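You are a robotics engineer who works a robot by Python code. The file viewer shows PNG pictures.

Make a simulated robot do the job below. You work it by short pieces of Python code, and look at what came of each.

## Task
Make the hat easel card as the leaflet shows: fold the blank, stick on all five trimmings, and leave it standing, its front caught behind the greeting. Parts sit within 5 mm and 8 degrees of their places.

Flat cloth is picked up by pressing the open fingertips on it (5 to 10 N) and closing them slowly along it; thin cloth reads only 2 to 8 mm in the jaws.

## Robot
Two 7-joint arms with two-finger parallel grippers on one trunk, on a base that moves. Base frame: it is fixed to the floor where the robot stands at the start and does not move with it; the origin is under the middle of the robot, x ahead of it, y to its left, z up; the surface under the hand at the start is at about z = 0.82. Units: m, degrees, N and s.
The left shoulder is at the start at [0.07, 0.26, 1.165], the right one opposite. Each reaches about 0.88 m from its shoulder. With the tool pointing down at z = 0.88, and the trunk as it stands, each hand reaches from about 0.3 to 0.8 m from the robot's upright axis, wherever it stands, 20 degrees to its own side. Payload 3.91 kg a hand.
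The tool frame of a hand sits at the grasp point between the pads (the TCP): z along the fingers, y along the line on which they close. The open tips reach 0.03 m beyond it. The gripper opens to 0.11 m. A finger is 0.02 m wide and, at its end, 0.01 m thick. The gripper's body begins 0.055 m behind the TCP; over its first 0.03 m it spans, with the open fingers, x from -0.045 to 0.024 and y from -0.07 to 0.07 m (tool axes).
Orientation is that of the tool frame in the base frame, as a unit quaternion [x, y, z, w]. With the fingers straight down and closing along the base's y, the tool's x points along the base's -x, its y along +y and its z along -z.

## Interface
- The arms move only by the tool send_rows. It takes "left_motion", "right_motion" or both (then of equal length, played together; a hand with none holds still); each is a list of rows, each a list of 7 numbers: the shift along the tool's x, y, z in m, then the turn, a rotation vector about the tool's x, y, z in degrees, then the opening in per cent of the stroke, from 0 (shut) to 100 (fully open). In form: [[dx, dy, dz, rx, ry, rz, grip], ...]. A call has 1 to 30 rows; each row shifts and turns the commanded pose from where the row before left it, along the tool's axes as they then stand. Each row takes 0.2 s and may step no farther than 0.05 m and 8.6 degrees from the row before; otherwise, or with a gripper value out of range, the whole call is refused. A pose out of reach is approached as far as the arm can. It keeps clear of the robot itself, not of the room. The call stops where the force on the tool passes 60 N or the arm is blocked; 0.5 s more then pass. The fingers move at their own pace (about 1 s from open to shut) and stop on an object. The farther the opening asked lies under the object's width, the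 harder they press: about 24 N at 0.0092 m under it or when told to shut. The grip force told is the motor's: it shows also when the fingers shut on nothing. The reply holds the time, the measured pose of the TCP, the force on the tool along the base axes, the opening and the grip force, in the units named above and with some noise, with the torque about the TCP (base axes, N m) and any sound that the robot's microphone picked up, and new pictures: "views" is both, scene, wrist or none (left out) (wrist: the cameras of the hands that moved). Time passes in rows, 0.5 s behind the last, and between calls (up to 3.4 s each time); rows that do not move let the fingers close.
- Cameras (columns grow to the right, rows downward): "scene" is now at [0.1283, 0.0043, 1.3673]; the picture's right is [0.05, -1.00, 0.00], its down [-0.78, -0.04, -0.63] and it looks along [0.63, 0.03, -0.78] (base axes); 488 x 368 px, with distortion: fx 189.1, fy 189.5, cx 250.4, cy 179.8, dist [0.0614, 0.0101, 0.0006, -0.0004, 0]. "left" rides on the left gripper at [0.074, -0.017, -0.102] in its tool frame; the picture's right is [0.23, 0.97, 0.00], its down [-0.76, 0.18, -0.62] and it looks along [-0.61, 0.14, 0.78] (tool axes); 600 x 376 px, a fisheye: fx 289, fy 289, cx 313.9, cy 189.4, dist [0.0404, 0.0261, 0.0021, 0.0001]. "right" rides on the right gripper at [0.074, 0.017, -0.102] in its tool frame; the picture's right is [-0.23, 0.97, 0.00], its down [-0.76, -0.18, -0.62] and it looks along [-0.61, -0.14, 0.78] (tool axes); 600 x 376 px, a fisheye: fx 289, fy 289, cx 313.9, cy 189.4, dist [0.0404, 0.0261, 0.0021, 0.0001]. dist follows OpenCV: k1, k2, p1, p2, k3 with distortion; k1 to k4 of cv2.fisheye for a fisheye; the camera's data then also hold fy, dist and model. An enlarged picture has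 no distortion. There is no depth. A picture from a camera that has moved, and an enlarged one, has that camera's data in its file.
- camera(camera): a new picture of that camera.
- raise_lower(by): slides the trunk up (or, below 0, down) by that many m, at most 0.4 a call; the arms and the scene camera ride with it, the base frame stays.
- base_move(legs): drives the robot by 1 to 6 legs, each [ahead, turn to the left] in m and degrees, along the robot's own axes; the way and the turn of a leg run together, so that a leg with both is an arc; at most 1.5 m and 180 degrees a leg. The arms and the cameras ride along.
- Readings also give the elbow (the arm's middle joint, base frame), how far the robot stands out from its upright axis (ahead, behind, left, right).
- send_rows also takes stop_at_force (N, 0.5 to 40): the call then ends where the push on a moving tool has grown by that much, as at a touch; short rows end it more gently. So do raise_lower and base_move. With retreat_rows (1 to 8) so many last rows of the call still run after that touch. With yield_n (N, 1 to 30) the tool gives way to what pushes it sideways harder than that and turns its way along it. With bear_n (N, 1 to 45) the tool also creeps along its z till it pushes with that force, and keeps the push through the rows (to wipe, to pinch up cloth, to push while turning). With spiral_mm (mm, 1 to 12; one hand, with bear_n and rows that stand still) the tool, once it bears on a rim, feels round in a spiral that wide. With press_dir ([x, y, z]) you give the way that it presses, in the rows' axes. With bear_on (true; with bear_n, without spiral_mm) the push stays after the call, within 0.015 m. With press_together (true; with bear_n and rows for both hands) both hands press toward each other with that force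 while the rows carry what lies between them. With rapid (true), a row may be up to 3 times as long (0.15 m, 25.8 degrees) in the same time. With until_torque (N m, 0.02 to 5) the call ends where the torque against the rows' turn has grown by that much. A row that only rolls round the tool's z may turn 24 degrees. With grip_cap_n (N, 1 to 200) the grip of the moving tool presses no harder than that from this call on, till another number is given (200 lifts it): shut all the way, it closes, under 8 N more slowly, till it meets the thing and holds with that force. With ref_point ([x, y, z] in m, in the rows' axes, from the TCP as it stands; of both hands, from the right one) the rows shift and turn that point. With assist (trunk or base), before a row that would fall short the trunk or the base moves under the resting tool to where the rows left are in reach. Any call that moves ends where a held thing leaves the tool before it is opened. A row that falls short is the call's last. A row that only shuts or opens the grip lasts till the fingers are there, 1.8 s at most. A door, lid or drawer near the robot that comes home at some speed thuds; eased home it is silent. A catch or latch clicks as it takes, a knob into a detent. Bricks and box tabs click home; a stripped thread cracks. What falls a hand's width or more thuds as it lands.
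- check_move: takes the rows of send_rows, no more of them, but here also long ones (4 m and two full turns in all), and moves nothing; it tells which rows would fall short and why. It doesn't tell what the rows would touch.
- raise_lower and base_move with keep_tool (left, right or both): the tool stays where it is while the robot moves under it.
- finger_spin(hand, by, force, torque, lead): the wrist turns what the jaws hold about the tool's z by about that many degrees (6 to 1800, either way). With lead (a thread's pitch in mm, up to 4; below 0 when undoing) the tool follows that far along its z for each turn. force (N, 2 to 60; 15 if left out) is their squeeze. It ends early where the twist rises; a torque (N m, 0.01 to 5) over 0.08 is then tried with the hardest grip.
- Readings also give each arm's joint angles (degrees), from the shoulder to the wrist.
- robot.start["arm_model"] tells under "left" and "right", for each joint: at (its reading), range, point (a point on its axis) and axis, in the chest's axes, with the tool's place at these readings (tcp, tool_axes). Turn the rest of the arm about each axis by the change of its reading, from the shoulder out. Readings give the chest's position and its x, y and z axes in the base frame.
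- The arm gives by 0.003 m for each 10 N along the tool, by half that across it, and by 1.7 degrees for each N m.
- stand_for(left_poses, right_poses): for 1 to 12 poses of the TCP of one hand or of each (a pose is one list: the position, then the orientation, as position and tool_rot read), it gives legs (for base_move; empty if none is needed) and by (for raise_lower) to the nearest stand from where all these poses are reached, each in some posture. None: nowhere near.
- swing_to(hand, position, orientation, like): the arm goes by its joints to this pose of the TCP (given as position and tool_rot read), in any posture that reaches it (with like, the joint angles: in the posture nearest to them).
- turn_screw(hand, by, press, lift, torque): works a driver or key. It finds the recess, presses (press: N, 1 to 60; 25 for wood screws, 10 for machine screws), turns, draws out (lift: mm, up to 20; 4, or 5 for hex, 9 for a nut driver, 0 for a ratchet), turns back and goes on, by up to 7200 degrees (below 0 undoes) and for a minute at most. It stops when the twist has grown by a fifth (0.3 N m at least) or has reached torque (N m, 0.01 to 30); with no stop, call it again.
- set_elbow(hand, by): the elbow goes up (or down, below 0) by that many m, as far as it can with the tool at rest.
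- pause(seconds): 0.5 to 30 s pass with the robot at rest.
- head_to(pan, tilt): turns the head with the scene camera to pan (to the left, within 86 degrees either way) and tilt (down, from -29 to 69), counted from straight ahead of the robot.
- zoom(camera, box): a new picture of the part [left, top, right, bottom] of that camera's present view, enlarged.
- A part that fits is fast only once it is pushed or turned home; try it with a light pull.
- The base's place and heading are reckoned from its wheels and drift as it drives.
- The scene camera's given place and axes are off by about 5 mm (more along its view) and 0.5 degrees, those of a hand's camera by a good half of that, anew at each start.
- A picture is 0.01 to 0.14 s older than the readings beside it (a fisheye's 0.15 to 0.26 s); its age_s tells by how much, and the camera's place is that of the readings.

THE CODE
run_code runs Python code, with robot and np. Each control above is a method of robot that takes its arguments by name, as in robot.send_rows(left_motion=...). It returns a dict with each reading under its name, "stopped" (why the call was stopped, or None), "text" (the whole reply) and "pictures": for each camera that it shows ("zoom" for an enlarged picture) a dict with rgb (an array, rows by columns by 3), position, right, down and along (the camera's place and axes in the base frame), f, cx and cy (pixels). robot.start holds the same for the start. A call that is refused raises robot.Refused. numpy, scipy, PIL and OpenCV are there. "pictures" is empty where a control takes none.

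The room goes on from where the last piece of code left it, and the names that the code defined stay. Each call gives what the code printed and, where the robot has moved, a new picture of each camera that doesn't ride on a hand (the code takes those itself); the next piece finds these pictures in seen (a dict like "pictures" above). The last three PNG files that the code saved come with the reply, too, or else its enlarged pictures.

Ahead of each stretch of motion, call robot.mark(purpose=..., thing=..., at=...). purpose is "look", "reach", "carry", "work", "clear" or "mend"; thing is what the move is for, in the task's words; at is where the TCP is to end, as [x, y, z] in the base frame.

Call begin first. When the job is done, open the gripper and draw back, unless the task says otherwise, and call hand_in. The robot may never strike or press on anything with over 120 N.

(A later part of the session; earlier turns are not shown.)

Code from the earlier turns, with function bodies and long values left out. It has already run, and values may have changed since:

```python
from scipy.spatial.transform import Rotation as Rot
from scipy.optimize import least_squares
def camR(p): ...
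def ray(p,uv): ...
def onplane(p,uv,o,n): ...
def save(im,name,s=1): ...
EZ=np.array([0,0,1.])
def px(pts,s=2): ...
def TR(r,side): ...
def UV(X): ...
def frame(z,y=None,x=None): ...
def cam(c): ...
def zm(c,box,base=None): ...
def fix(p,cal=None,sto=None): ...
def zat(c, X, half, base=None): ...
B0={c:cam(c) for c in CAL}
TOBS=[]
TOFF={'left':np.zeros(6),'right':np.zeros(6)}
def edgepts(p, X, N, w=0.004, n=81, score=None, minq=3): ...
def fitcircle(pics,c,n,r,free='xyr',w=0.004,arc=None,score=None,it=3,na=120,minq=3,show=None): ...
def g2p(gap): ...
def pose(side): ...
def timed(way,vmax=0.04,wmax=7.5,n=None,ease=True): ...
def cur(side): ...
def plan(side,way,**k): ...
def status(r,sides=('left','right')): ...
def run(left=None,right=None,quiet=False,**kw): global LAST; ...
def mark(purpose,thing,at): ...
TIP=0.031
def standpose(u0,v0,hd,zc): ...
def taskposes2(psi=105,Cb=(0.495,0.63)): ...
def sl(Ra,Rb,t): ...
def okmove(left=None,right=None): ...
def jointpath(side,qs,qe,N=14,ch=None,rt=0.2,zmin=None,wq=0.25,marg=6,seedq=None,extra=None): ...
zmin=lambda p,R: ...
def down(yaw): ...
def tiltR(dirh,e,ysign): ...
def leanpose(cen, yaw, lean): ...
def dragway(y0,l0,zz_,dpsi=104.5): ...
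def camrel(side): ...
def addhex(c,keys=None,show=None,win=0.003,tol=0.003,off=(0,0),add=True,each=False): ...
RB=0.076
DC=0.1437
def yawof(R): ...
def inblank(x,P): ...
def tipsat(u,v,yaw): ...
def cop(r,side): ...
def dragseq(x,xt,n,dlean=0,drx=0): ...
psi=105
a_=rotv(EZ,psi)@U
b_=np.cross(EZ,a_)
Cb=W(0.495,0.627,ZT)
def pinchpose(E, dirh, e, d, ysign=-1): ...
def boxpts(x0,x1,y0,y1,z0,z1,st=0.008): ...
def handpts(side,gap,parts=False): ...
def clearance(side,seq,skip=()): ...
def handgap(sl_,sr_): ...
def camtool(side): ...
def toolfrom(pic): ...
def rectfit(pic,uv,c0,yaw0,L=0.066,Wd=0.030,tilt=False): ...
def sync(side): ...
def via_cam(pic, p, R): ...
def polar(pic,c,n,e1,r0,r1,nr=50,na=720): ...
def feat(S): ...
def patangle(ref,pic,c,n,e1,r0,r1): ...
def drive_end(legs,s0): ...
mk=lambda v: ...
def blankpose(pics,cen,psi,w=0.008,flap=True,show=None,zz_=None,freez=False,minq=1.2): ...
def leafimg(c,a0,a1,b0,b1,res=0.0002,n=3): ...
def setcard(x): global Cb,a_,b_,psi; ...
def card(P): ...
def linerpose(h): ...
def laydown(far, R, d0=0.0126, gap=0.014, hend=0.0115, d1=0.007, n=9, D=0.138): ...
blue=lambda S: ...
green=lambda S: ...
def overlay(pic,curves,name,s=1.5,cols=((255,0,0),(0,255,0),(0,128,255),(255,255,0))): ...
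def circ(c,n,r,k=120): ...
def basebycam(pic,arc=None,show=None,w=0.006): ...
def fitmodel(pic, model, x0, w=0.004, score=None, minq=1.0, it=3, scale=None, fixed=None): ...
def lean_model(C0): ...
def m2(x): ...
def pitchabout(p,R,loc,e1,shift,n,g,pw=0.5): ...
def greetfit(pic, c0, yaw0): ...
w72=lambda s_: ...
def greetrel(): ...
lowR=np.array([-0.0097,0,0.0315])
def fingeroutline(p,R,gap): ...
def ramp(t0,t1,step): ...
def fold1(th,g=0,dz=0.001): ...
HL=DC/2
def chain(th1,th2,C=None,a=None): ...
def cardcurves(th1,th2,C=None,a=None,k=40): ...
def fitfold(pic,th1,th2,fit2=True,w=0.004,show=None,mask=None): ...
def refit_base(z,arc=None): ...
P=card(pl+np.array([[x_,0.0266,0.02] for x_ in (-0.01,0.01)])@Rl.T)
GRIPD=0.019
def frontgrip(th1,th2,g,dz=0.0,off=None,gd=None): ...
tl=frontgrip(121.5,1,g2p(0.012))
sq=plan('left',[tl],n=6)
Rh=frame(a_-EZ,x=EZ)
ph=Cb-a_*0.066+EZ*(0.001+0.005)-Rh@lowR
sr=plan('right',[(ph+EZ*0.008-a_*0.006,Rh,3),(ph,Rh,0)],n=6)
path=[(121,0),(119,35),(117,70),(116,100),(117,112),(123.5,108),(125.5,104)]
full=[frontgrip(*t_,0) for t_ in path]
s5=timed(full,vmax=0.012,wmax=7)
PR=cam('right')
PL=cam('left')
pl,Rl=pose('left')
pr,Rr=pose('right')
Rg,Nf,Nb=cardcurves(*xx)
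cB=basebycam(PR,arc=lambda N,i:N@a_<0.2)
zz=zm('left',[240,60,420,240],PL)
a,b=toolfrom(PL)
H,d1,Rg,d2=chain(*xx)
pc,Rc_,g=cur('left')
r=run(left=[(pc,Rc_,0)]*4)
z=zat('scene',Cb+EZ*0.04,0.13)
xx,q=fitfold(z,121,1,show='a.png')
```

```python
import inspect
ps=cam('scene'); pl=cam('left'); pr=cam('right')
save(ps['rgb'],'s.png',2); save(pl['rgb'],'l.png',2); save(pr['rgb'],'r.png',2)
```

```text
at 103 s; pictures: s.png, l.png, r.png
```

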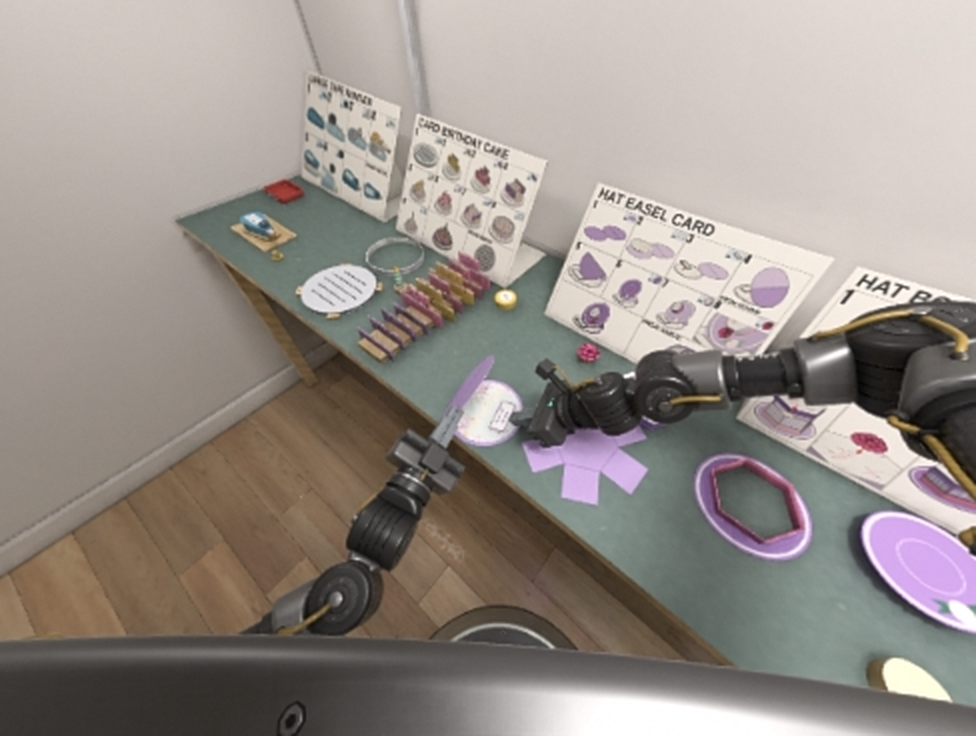

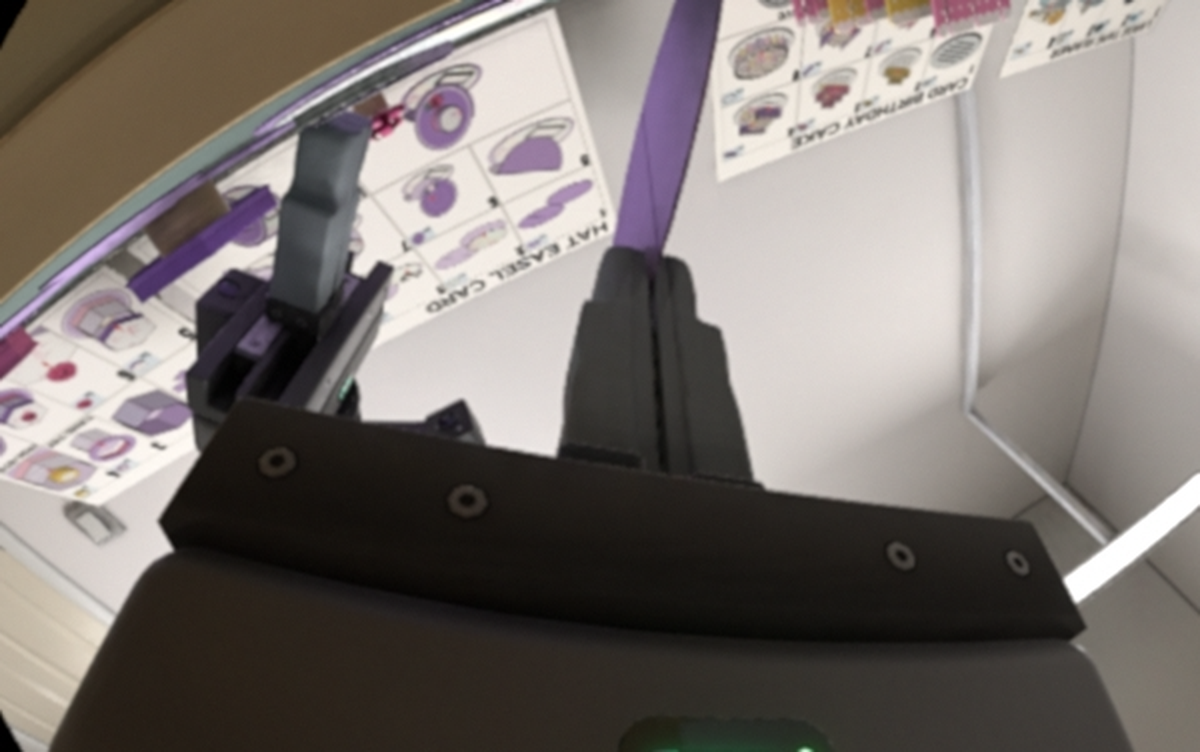

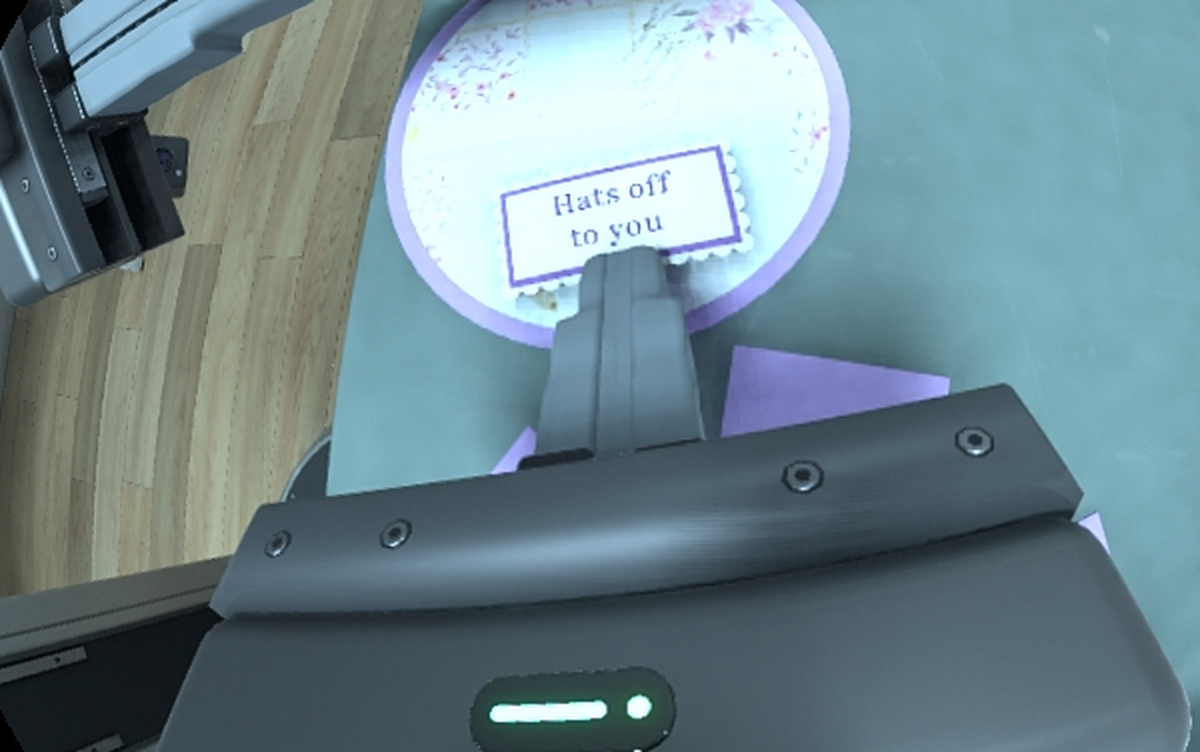

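```python
for n in ('imA2','imF2','im5'):
    im=globals()[n]; print(n,im.shape); save(im,n+'.png',1 if max(im.shape)>700 else 1.5)
print(HL,RB,DC,GRIPD,TIP)
for th in [(121,0),(119,35),(117,70),(116,100),(117,112),(123.5,108),(125.5,104),(125,105)]:
    H,d1,Rg,d2=chain(*th); print(th,'ridge',card(Rg),'tip',card(Rg+d2*RB), 'tcp',card(frontgrip(*th,0)[0]))
print(card(cur('left')[0]),card(pose('left')[0]),card(cur('right')[0]),card(pose('right')[0]))
```

```text
imA2 (900, 900, 3)
imF2 (900, 900, 3)
im5 (900, 1000, 3)
0.07185 0.076 0.1437 0.019 0.031
(121, 0) ridge [34.8 -0.  61.2] tip [ -4.3  -0.  126.3] tcp [25.1 87.  77.5]
(119, 35) ridge [37.   0.  62.4] tip [-31.3   0.   95.8] tcp [19.9 87.  70.8]
(117, 70) ridge [39.2 -0.  63.6] tip [-36.2  -0.   54.4] tcp [20.4 87.  61.3]
(116, 100) ridge [40.4  0.  64.2] tip [-21.1  -0.   19.5] tcp [25. 87. 53.]
(117, 112) ridge [39.2 -0.  63.6] tip [-10.6  -0.    6.3] tcp [26.8 87.  49.3]
(123.5, 108) ridge [32.2 -0.  59.5] tip [-15.1  -0.    0. ] tcp [20.4 87.  44.6]
(125.5, 104) ridge [30.1 -0.  58.1] tip [-19.2  -0.    0.3] tcp [17.8 87.  43.6]
(125, 105) ridge [30.6 -0.  58.5] tip [-18.2  -0.    0.2] tcp [18.4 87.  43.9]
[23.9 87.1 76.9] [24.  85.5 77.7] [-81.5  -0.   33.1] [-80.4  -1.4  29.1]
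at 103 s; pictures: imA2.png, imF2.png, im5.png
```

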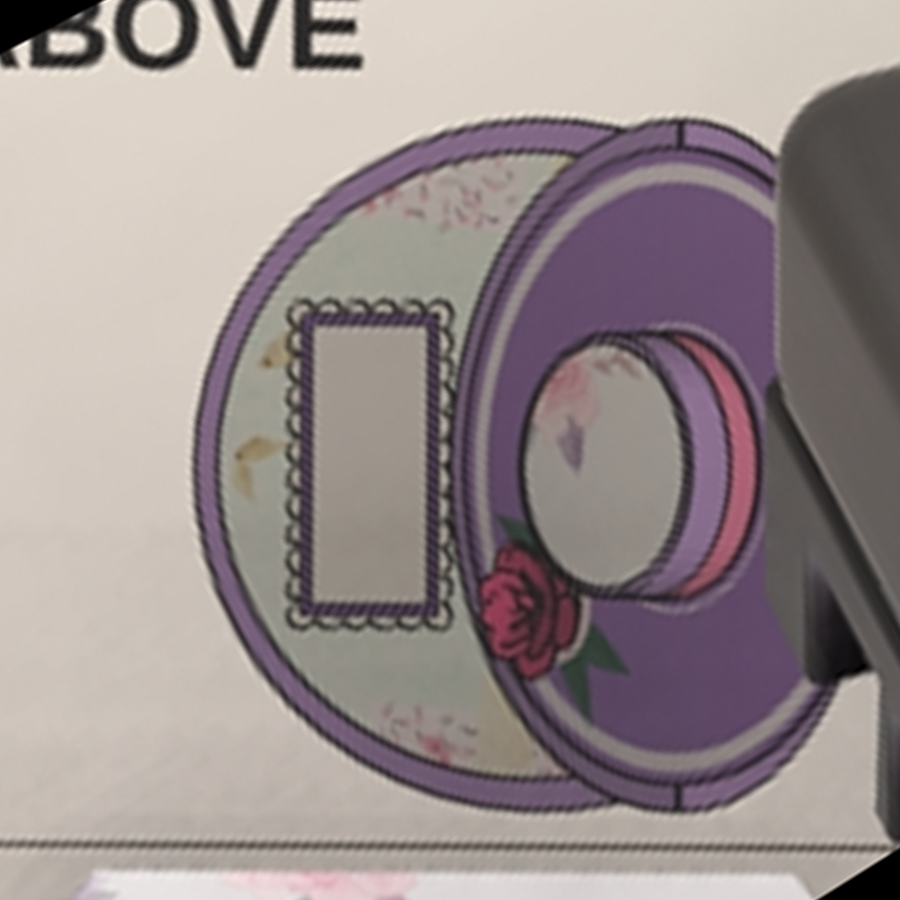

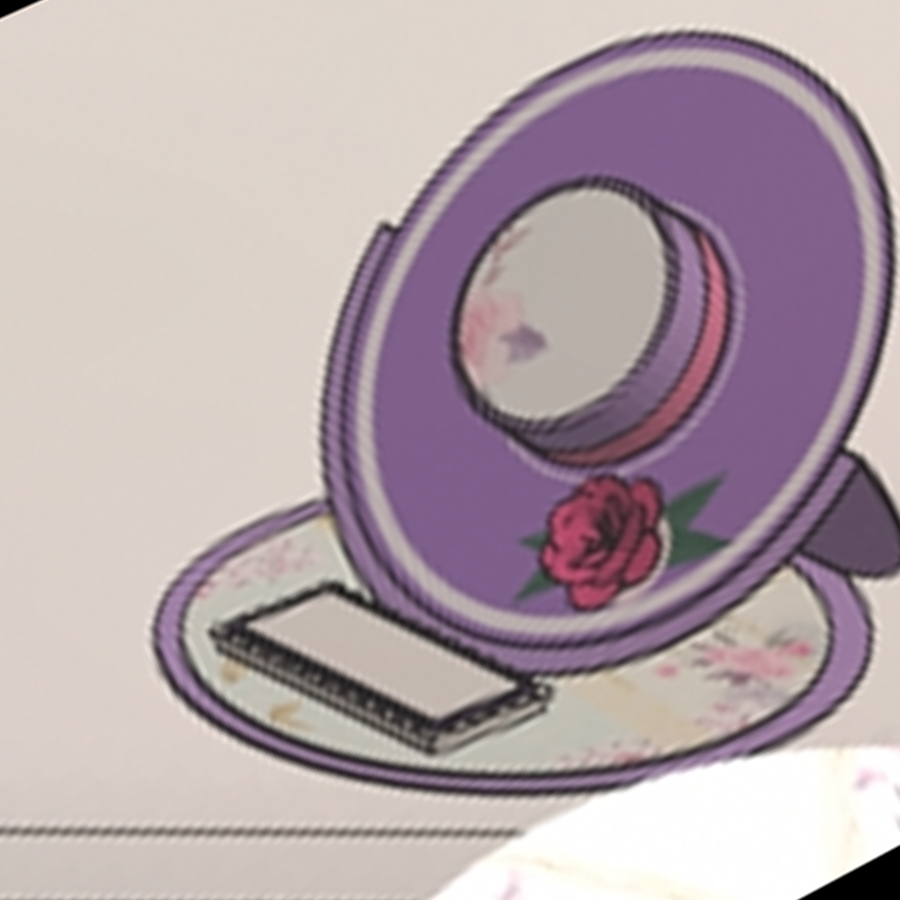

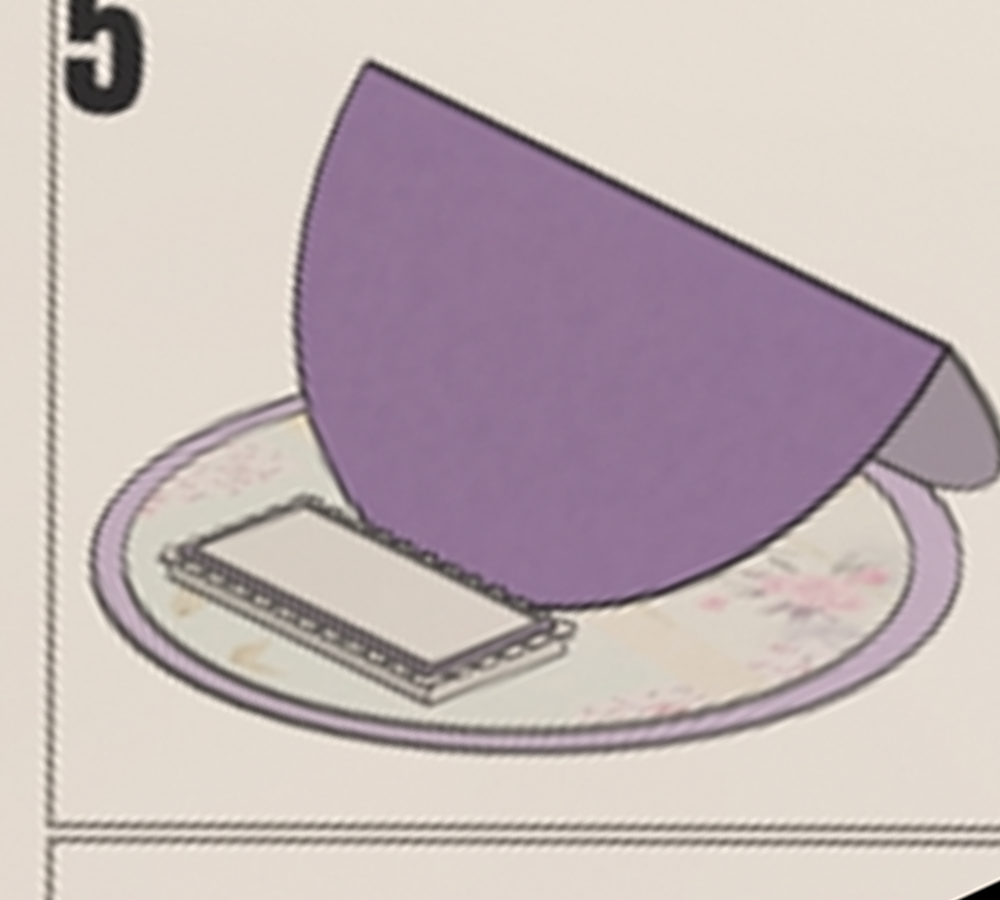

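```python
GD=0.0178
p0,R0,g0=cur('left'); pf,Rf,_=frontgrip(121.7,2,g0,gd=GD); OFF=p0-pf; dR0=Rot.from_matrix(R0@Rf.T)
print('off',(np.array([OFF@a_,OFF@b_,OFF[2]])*1000).round(1),'rot',np.degrees(dR0.as_rotvec()).round(2),g0)
ths=np.array([(121.7,2),(119,35),(117,70),(116,100),(117,111)])
tt=np.linspace(0,4,25); TH=np.c_[np.interp(tt,range(5),ths[:,0]),np.interp(tt,range(5),ths[:,1])]
way=[frontgrip(t1,t2,g0,dz=0.0004*min(1,t2/40),off=OFF,gd=GD) for t1,t2 in TH[1:]]
seq=plan('left',way,vmax=0.012,wmax=7); print(len(seq),okmove(left=seq)[0],clearance('left',seq,skip=('liner','greet')),handgap(seq,[cur('right')]))
```

```text
off [-0.3  0.1  1.3] rot [-1.2  -0.02  0.04] 0
17 True {'table': (36, 16)} 86
at 103 s; pictures: scene
```

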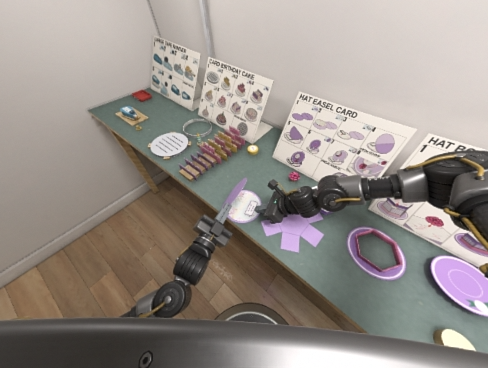

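```python
mark('work','blank: fold the front half down',seq[-1][0])
r=run(left=seq,stop_at_force=14); status(r,['right'])
z=zat('scene',Cb+EZ*0.03,0.11); print(fitfold(z,117,111,show='f.png'))
zr=zat('right',Cb-a_*0.02,0.07); save(zr['rgb'],'zr.png',1.5)
pl=cam('left'); save(pl['rgb'],'l.png',2)
```

```text
left uvz [0.4075 0.6266 0.8705] err mm [ 0.1 -0.6 -1.3] deg 0.29 F [1.3, -0.9, 0.1] T [0.04, -0.13, 0.07] gap 0.0 24.4 q [4.3, 28.3, -67.6, 109.1, 47.8, -7.0, -124.2]
t 107.3 stopped None chest z 1.2607 ["left joints allow a turn about the tool's z of: [50.0, -310.0]"]
right uvz [0.5204 0.5471 0.8488] err mm [ 1.3  1.7 -4. ] deg 0.59 F [0.9, -0.2, 8.4] T [0.13, -0.01, -0.01] gap 0.0 10.8 q [74.2, 26.6, -116.4, 102.8, -11.6, -17.6, -102.1]
t 107.3 stopped None chest z 1.2607 ["left joints allow a turn about the tool's z of: [50.0, -310.0]"]
(array([116.6533, 109.5972]), (77, 58))
at 107 s; pictures: scene, f.png, zr.png, l.png
```

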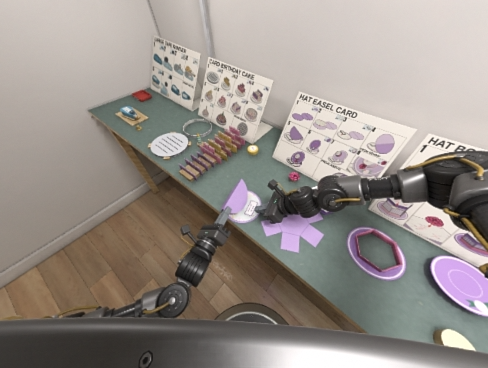

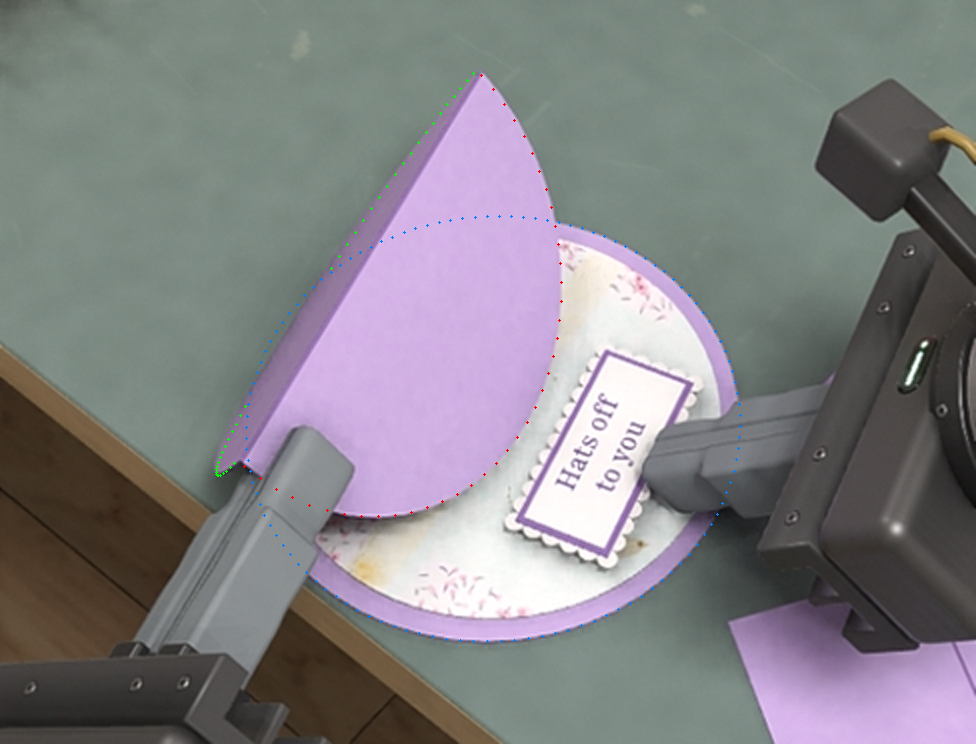

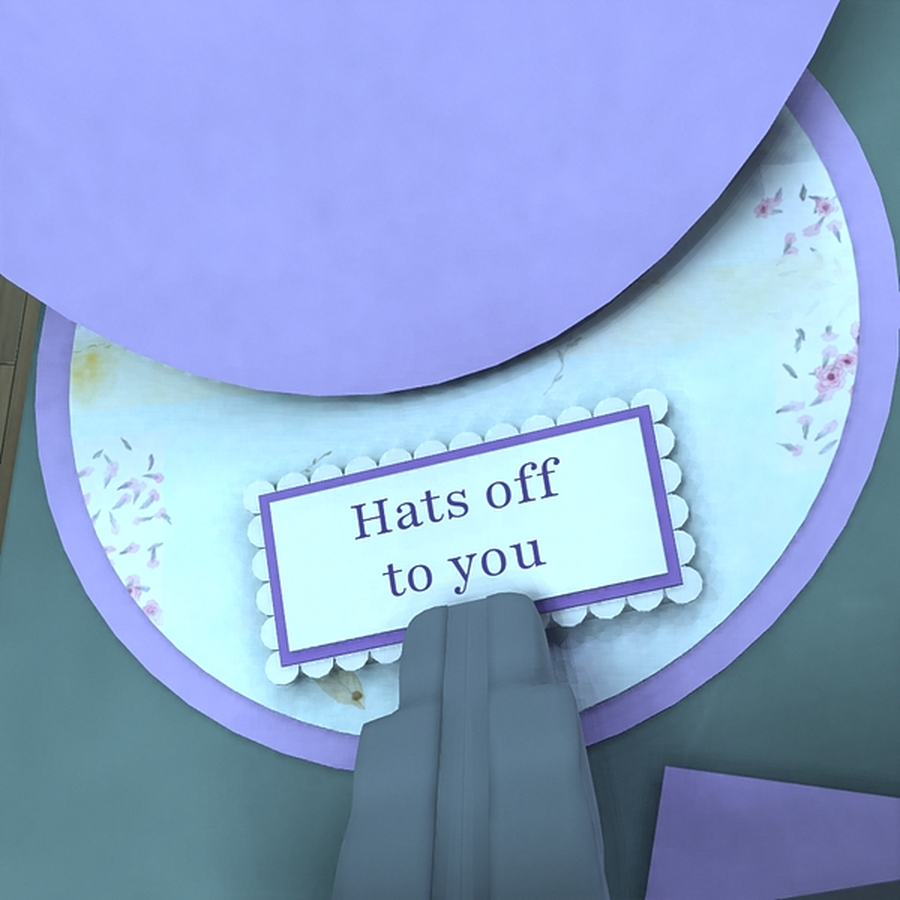

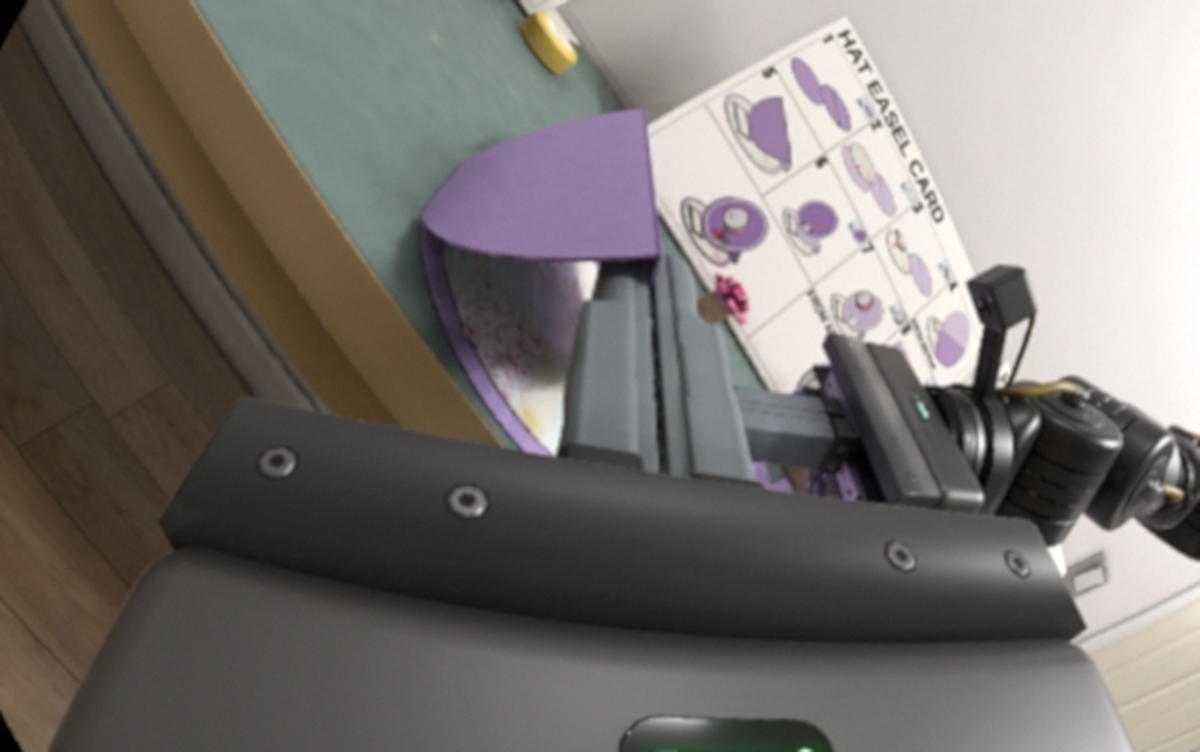

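```python
ths=np.array([(117,111),(122.5,109),(124.9,105.8)])
tt=np.linspace(0,2,9); TH=np.c_[np.interp(tt,range(3),ths[:,0]),np.interp(tt,range(3),ths[:,1])]
way=[frontgrip(t1,t2,0,dz=0.0004,off=OFF,gd=GD) for t1,t2 in TH[1:]]
seq=plan('left',way,vmax=0.004,wmax=3); print(len(seq),okmove(left=seq)[0])
mark('work','blank: set the front behind the greeting',seq[-1][0])
r=run(left=seq,stop_at_force=8); status(r,['right'])
z=zat('scene',Cb+EZ*0.03,0.11); x,q=fitfold(z,124.5,104.6,show='f.png'); H,d1,Rg,d2=chain(*x); print(x,q,card(Rg),card(Rg+d2*RB))
zr=zat('right',Cb-a_*0.02,0.05); save(zr['rgb'],'zr.png',1.5)
```

```text
3 True
left uvz [0.4075 0.6221 0.867 ] err mm [-1.1  2.8  0.8] deg 0.25 F [-1.3, 2.9, 3.2] T [-0.12, -0.19, 0.02] gap 0.0 23.9 q [4.1, 27.3, -68.1, 108.1, 48.3, -6.5, -127.3]
t 108.5 stopped None chest z 1.2607 ["left joints allow a turn about the tool's z of: [50.0, -310.0]"]
right uvz [0.5206 0.5474 0.8498] err mm [ 1.6  1.9 -3. ] deg 0.45 F [0.9, -0.7, 7.5] T [0.09, -0.06, 0.01] gap 0.0 11.4 q [74.2, 26.6, -116.4, 102.8, -11.6, -17.6, -102.1]
t 108.5 stopped None chest z 1.2607 ["left joints allow a turn about the tool's z of: [50.0, -310.0]"]
[122.8905 106.1997] (76, 56) [32.8 -0.  59.9] [-16.9  -0.    2.5]
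at 108 s; pictures: scene, f.png, zr.png
```

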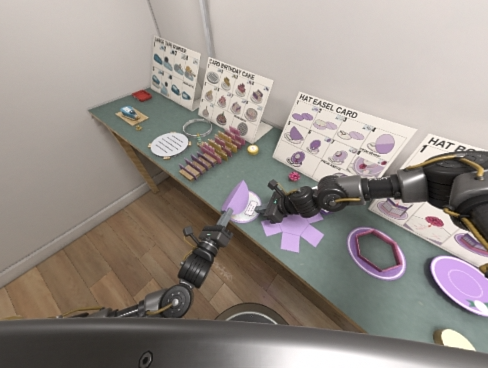

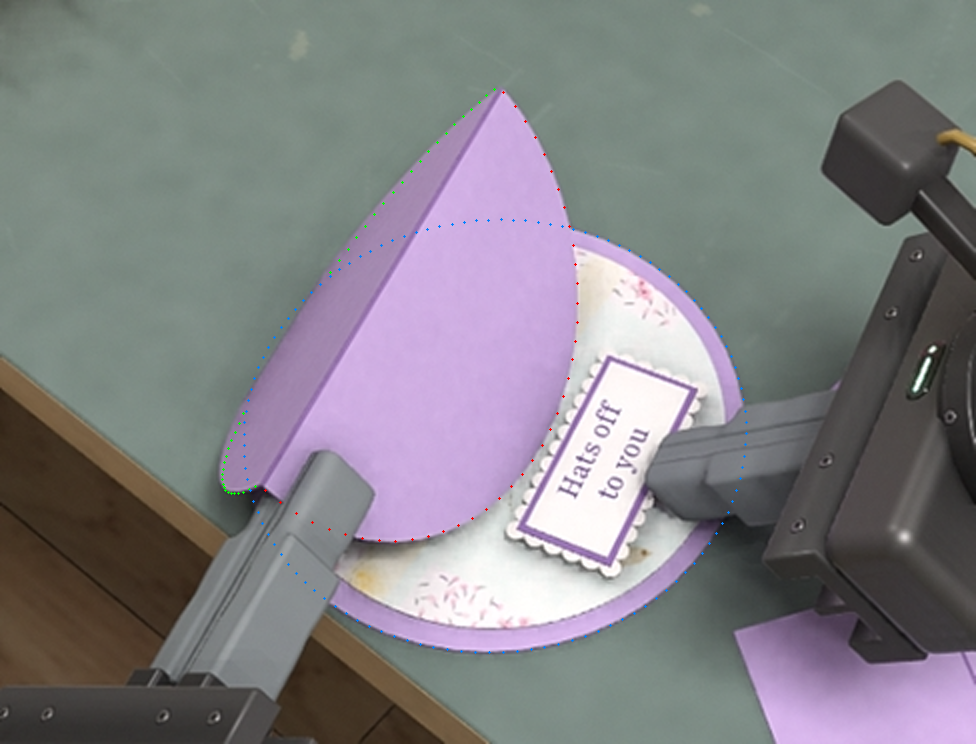

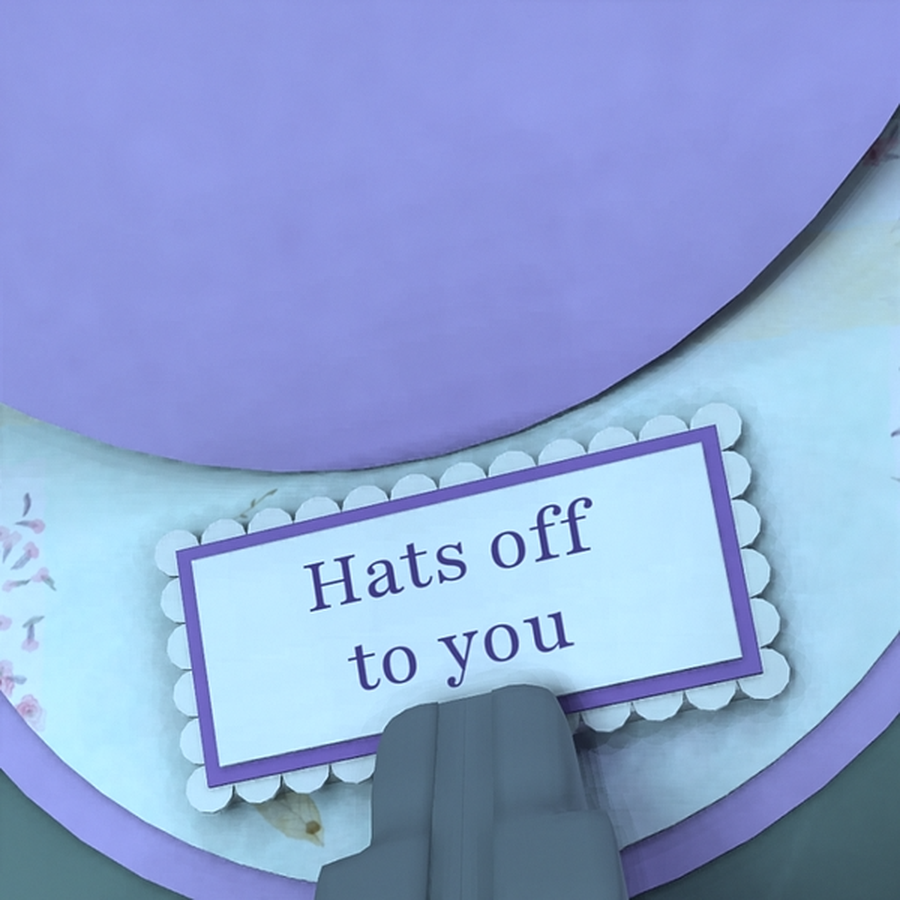

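```python
r=robot.pause(seconds=0.5); LAST=r; status(r)
print(card(cur('left')[0]),card(pose('left')[0]))
z=zat('scene',Cb+EZ*0.03,0.11); x,q=fitfold(z,123.5,106.6); H,d1,Rg,d2=chain(*x); print(x,q,card(Rg),card(Rg+d2*RB))
z2=zat('scene',Cb-a_*0.02,0.035); save(z2['rgb'],'z2.png',1)
pl=cam('left'); print(card(toolfrom(pl)[0]))
```

```text
left uvz [0.4075 0.622  0.8669] err mm [-1.1  2.7  0.7] deg 0.25 F [-1.67, 2.71, 2.85] T [-0.12, -0.17, 0.01] gap 0.0 24.2 q [4.1, 27.2, -68.1, 108.1, 48.3, -6.4, -127.3]
right uvz [0.5206 0.5474 0.8498] err mm [ 1.6  1.9 -3. ] deg 0.45 F [1.38, -0.49, 7.51] T [0.08, 0.01, -0.04] gap 0.0 10.5 q [74.2, 26.6, -116.4, 102.8, -11.6, -17.6, -102.1]
t 109.0 stopped None chest z 1.2607 []
[19.2 87.1 46.5] [21.9 88.1 47.2]
[122.9815 106.0824] (76, 56) [32.7 -0.  59.9] [-17.1  -0.    2.5]
Traceback (most recent call last):
  File "code93", line 6, in <module>
    pl=cam('left'); print(card(toolfrom(pl)[0]))
                               ~~~~~~~~^^^^
  File "code46", line 6, in toolfrom
    f=fix(pic); t,Q=camtool(pic['cam']); M=camR(f); return f['position']+M.T@t,M.T@Q
                    ~~~~~~~^^^^^^^^^^^^
  File "code46", line 3, in camtool
    f=fix(B0[side]); p,R=TR(R0,side); p=p+TOFF[side][:3]; R=R@Rot.from_rotvec(TOFF[side][3:]).as_matrix(); M=camR(f)
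                         ~~^^^^^^^^^
  File "code13", line 2, in TR
    def TR(r,side): return np.array(r[side+'_position'],float), Rot.from_quat(r[side+'_tool_rot']).as_matrix()
                                    ~^^^^^^^^^^^^^^^^^^
IndexError: only integers, slices (`:`), ellipsis (`...`), numpy.newaxis (`None`) and integer or boolean arrays are valid indices
at 109 s; pictures: scene, z2.png
```

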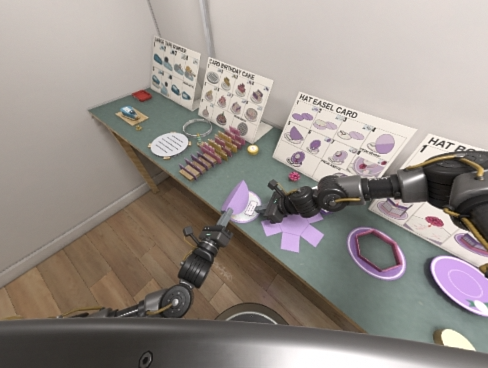

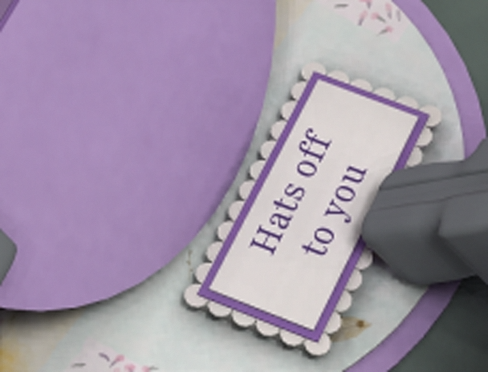

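```python
import linecache,re
RSTART={}
for o in TOBS:
    s_=o[1]
    if s_+'_position' not in RSTART: RSTART[s_+'_position']=o[2]['p']; RSTART[s_+'_tool_rot']=Rot.from_matrix(o[2]['R']).as_quat()
print(RSTART)
def camtool(side):
    f=fix(B0[side]); p,R=TR(RSTART,side); p=p+TOFF[side][:3]; R=R@Rot.from_rotvec(TOFF[side][3:]).as_matrix(); M=camR(f)
    return M@(p-f['position']),M@R
pl=cam('left'); print(card(toolfrom(pl)[0]))
pr=cam('right'); print(card(toolfrom(pr)[0]))
# tip of the front in the right camera, measured against the greeting in the same picture
zr=zat('right',Cb-a_*0.03,0.05)
xg,Rg_,q=greetfit(zr,Cb-a_*0.0383+b_*0.0005+EZ*0.0058,psi); print('greeting',card(xg[:3]),xg[3:],q)
f=fix(zr); dG=xg[:3]-(Cb-a_*0.0383+b_*0.0005+EZ*0.0058); print('cam',card(f['position']))
H,d1,Rg,d2=chain(123,106.1); n2=np.cross(b_,d2); print(n2@EZ)
t=np.radians(np.linspace(-35,35,30)); N=np.cos(t)[:,None]*d2+np.sin(t)[:,None]*b_
uv,ok,tt=edgepts(zr,Rg+dG+RB*N,N,w=0.003,minq=2); print((tt*1000).round(1))
overlay(zr,[Rg+dG+RB*N],'o.png',1.5)
```

```text
{'right_position': array([ 0.3749, -0.0955,  1.1355]), 'right_tool_rot': array([ 0.   ,  1.   , -0.001,  0.   ]), 'left_position': array([0.4956, 0.3363, 1.123 ]), 'left_tool_rot': array([-0.001,  1.   ,  0.   ,  0.   ])}
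[23.  85.2 48.2]
[-78.6   0.7  30.2]
greeting [-39.6   1.    7.2] [104.7406   0.0035  -0.0021] (35, 31)
cam [-102.2  -16.3  156.4]
0.6547408137173398
[-2.1 -2.2 -2.1 -2.3 -2.4 -2.3 -2.4 -2.5 -2.4  2.8  2.1 -2.1  1.1  0.8  0.6  2.3  2.4  1.   1.4  2.   2.6 -0.7 -2.3 -2.8 -2.7 -2.8 -2.7 -2.6 -2.7 -2.7]
at 109 s; pictures: o.png
```

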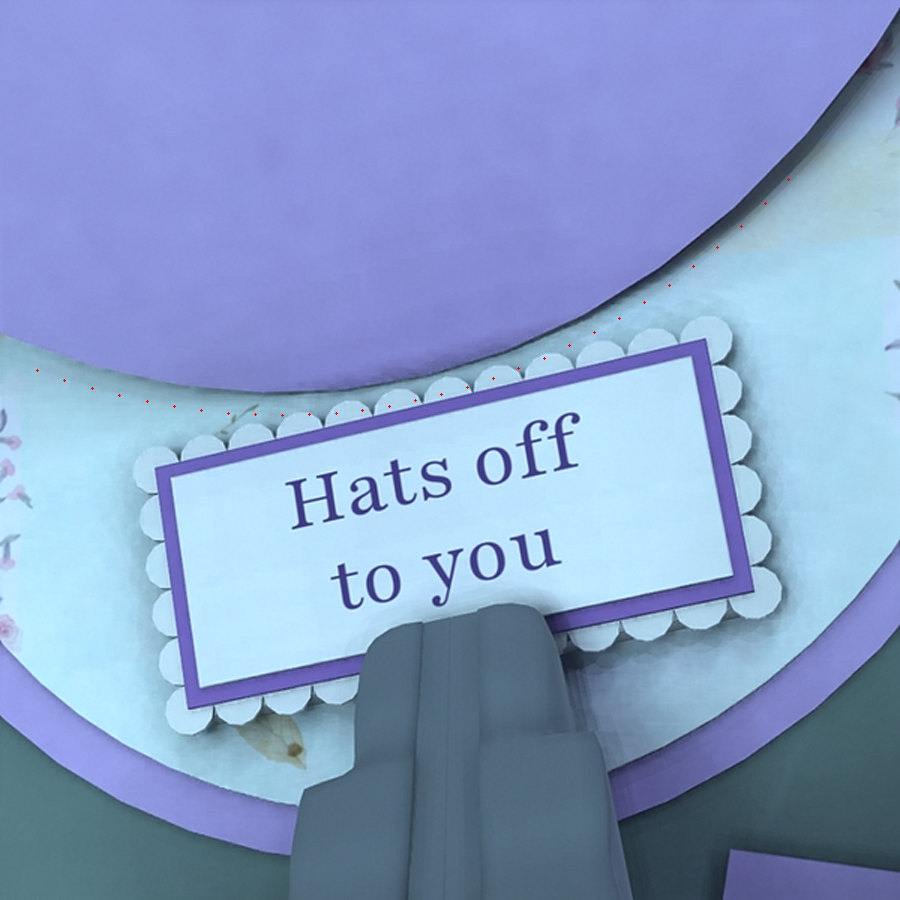

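```python
way=[frontgrip(t1,t2,0,dz=0.0004,off=OFF,gd=GD) for t1,t2 in [(125.4,103.4),(126.3,101.2)]]
seq=plan('left',way,n=4)
mark('work','blank: set the front behind the greeting',seq[-1][0])
r=run(left=seq+[seq[-1]]*2,stop_at_force=5); status(r,['right'])
print(card(cur('left')[0]),card(pose('left')[0]))
z=zat('scene',Cb+EZ*0.03,0.11); x,q=fitfold(z,125.5,102); H,d1,Rg,d2=chain(*x); print(x,q,card(Rg),card(Rg+d2*RB))
z2=zat('scene',Cb-a_*0.02,0.035); save(z2['rgb'],'z2.png',2)
zr=zat('right',Cb-a_*0.02,0.04); save(zr['rgb'],'zr.png',1.5)
```

```text
left uvz [0.4094 0.6187 0.8667] err mm [-0.1  1.2  0.9] deg 0.81 F [-0.69, 2.62, 2.88] T [0.12, -0.15, 0.12] gap 0.0 23.8 q [3.7, 26.7, -67.8, 107.8, 48.2, -6.0, -124.9]
t 110.3 stopped None chest z 1.2607 ["left joints allow a turn about the tool's z of: [50.0, -310.0]"]
right uvz [0.5206 0.5474 0.8498] err mm [ 1.6  1.9 -3. ] deg 0.45 F [0.59, -0.31, 7.07] T [0.1, 0.02, -0.03] gap 0.0 10.8 q [74.2, 26.6, -116.4, 102.8, -11.6, -17.6, -102.1]
t 110.3 stopped None chest z 1.2607 ["left joints allow a turn about the tool's z of: [50.0, -310.0]"]
[17.  87.1 46.1] [18.2 87.1 47. ]
[125.4017 102.3028] (76, 48) [30.2 -0.  58.2] [-20.9  -0.    1.9]
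at 110 s; pictures: scene, z2.png, zr.png
```

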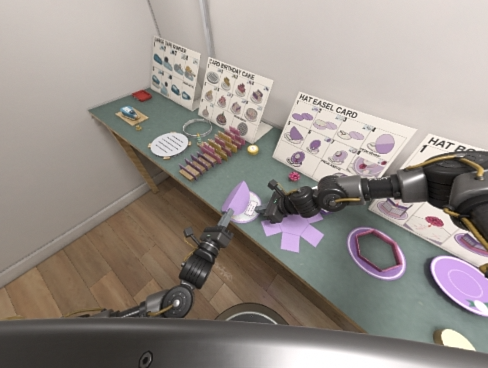

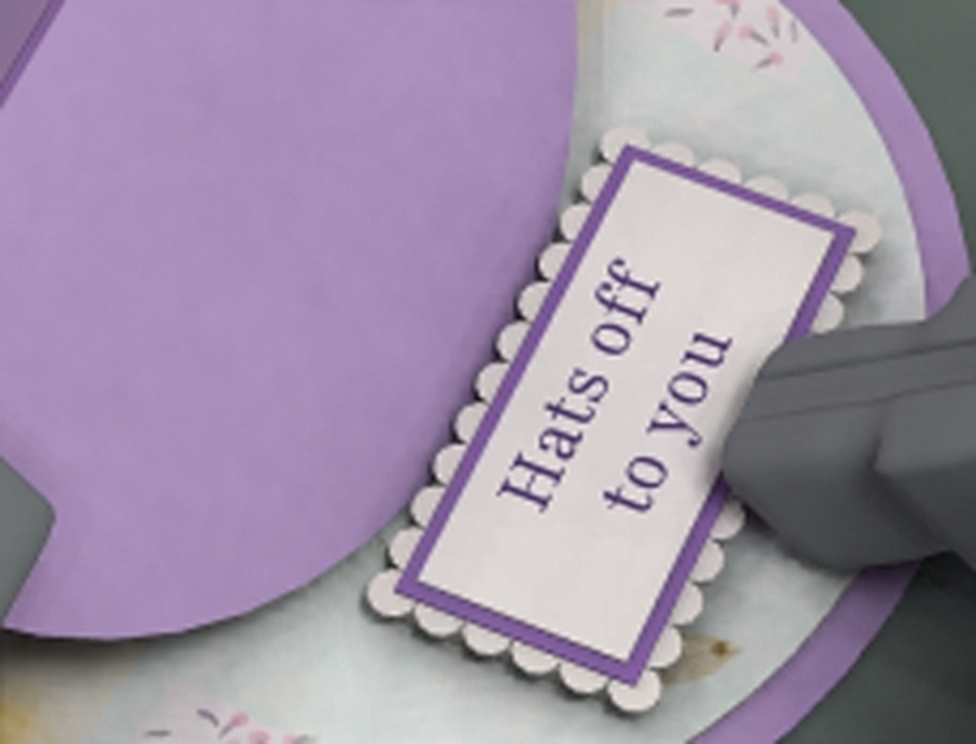

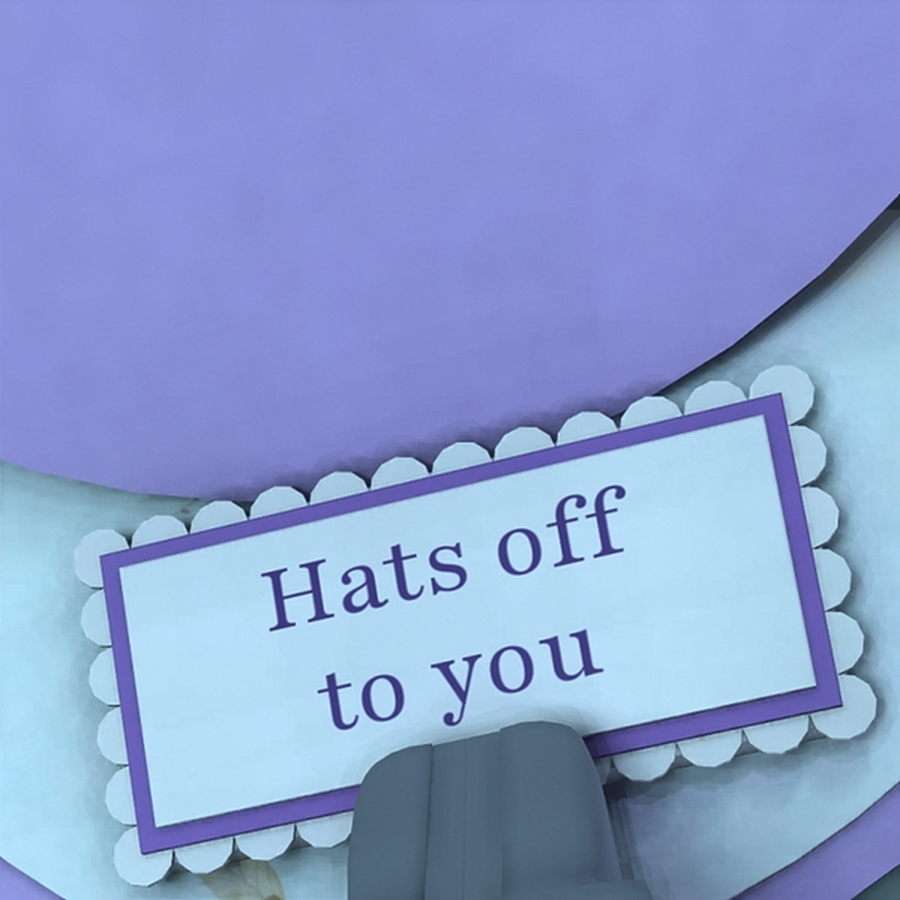

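```python
p,R,g=cur('left'); g1=g2p(0.008); p=p+a_*0.0008+EZ*0.0006
seq=[(p,R,g1)]*3+timed([(p,R,g1),(p+b_*0.045,R,g1)],vmax=0.014)
print(len(seq),okmove(left=seq)[0],g1)
mark('clear','blank: let go of the folded front',seq[-1][0])
r=run(left=seq); status(r,['right'])
z=zat('scene',Cb+EZ*0.03,0.11); x,q=fitfold(z,125.5,102,show='f.png'); H,d1,Rg,d2=chain(*x); print(x,q,card(Rg),card(Rg+d2*RB))
zr=zat('right',Cb-a_*0.02,0.04); save(zr['rgb'],'zr.png',1.5)
zl=zat('left',Cb+a_*0.02+EZ*0.02,0.07); save(zl['rgb'],'zl.png',1.5)
```

```text
8 True 7.2727272727272725
left uvz [0.3675 0.6079 0.8665] err mm [1.6 1.  0.1] deg 0.2 F [-0.2, 0.4, -0.6] T [-0.02, -0.01, -0.01] gap 0.008 0.1 q [-1.3, 30.1, -68.9, 112.6, 50.1, -3.3, -126.7]
t 112.2 stopped None chest z 1.2606 ["left joints allow a turn about the tool's z of: [50.0, -310.0]"]
right uvz [0.5206 0.5474 0.8498] err mm [ 1.6  1.9 -3. ] deg 0.53 F [1.3, 0.2, 6.3] T [0.07, 0.0, -0.02] gap 0.0 10.2 q [74.2, 26.5, -116.4, 102.8, -11.6, -17.6, -102.1]
t 112.2 stopped None chest z 1.2606 ["left joints allow a turn about the tool's z of: [50.0, -310.0]"]
[125.091 102.298] (80, 54) [30.5 -0.  58.4] [-20.9  -0.    2.5]
at 114 s; pictures: scene, f.png, zr.png, zl.png
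```

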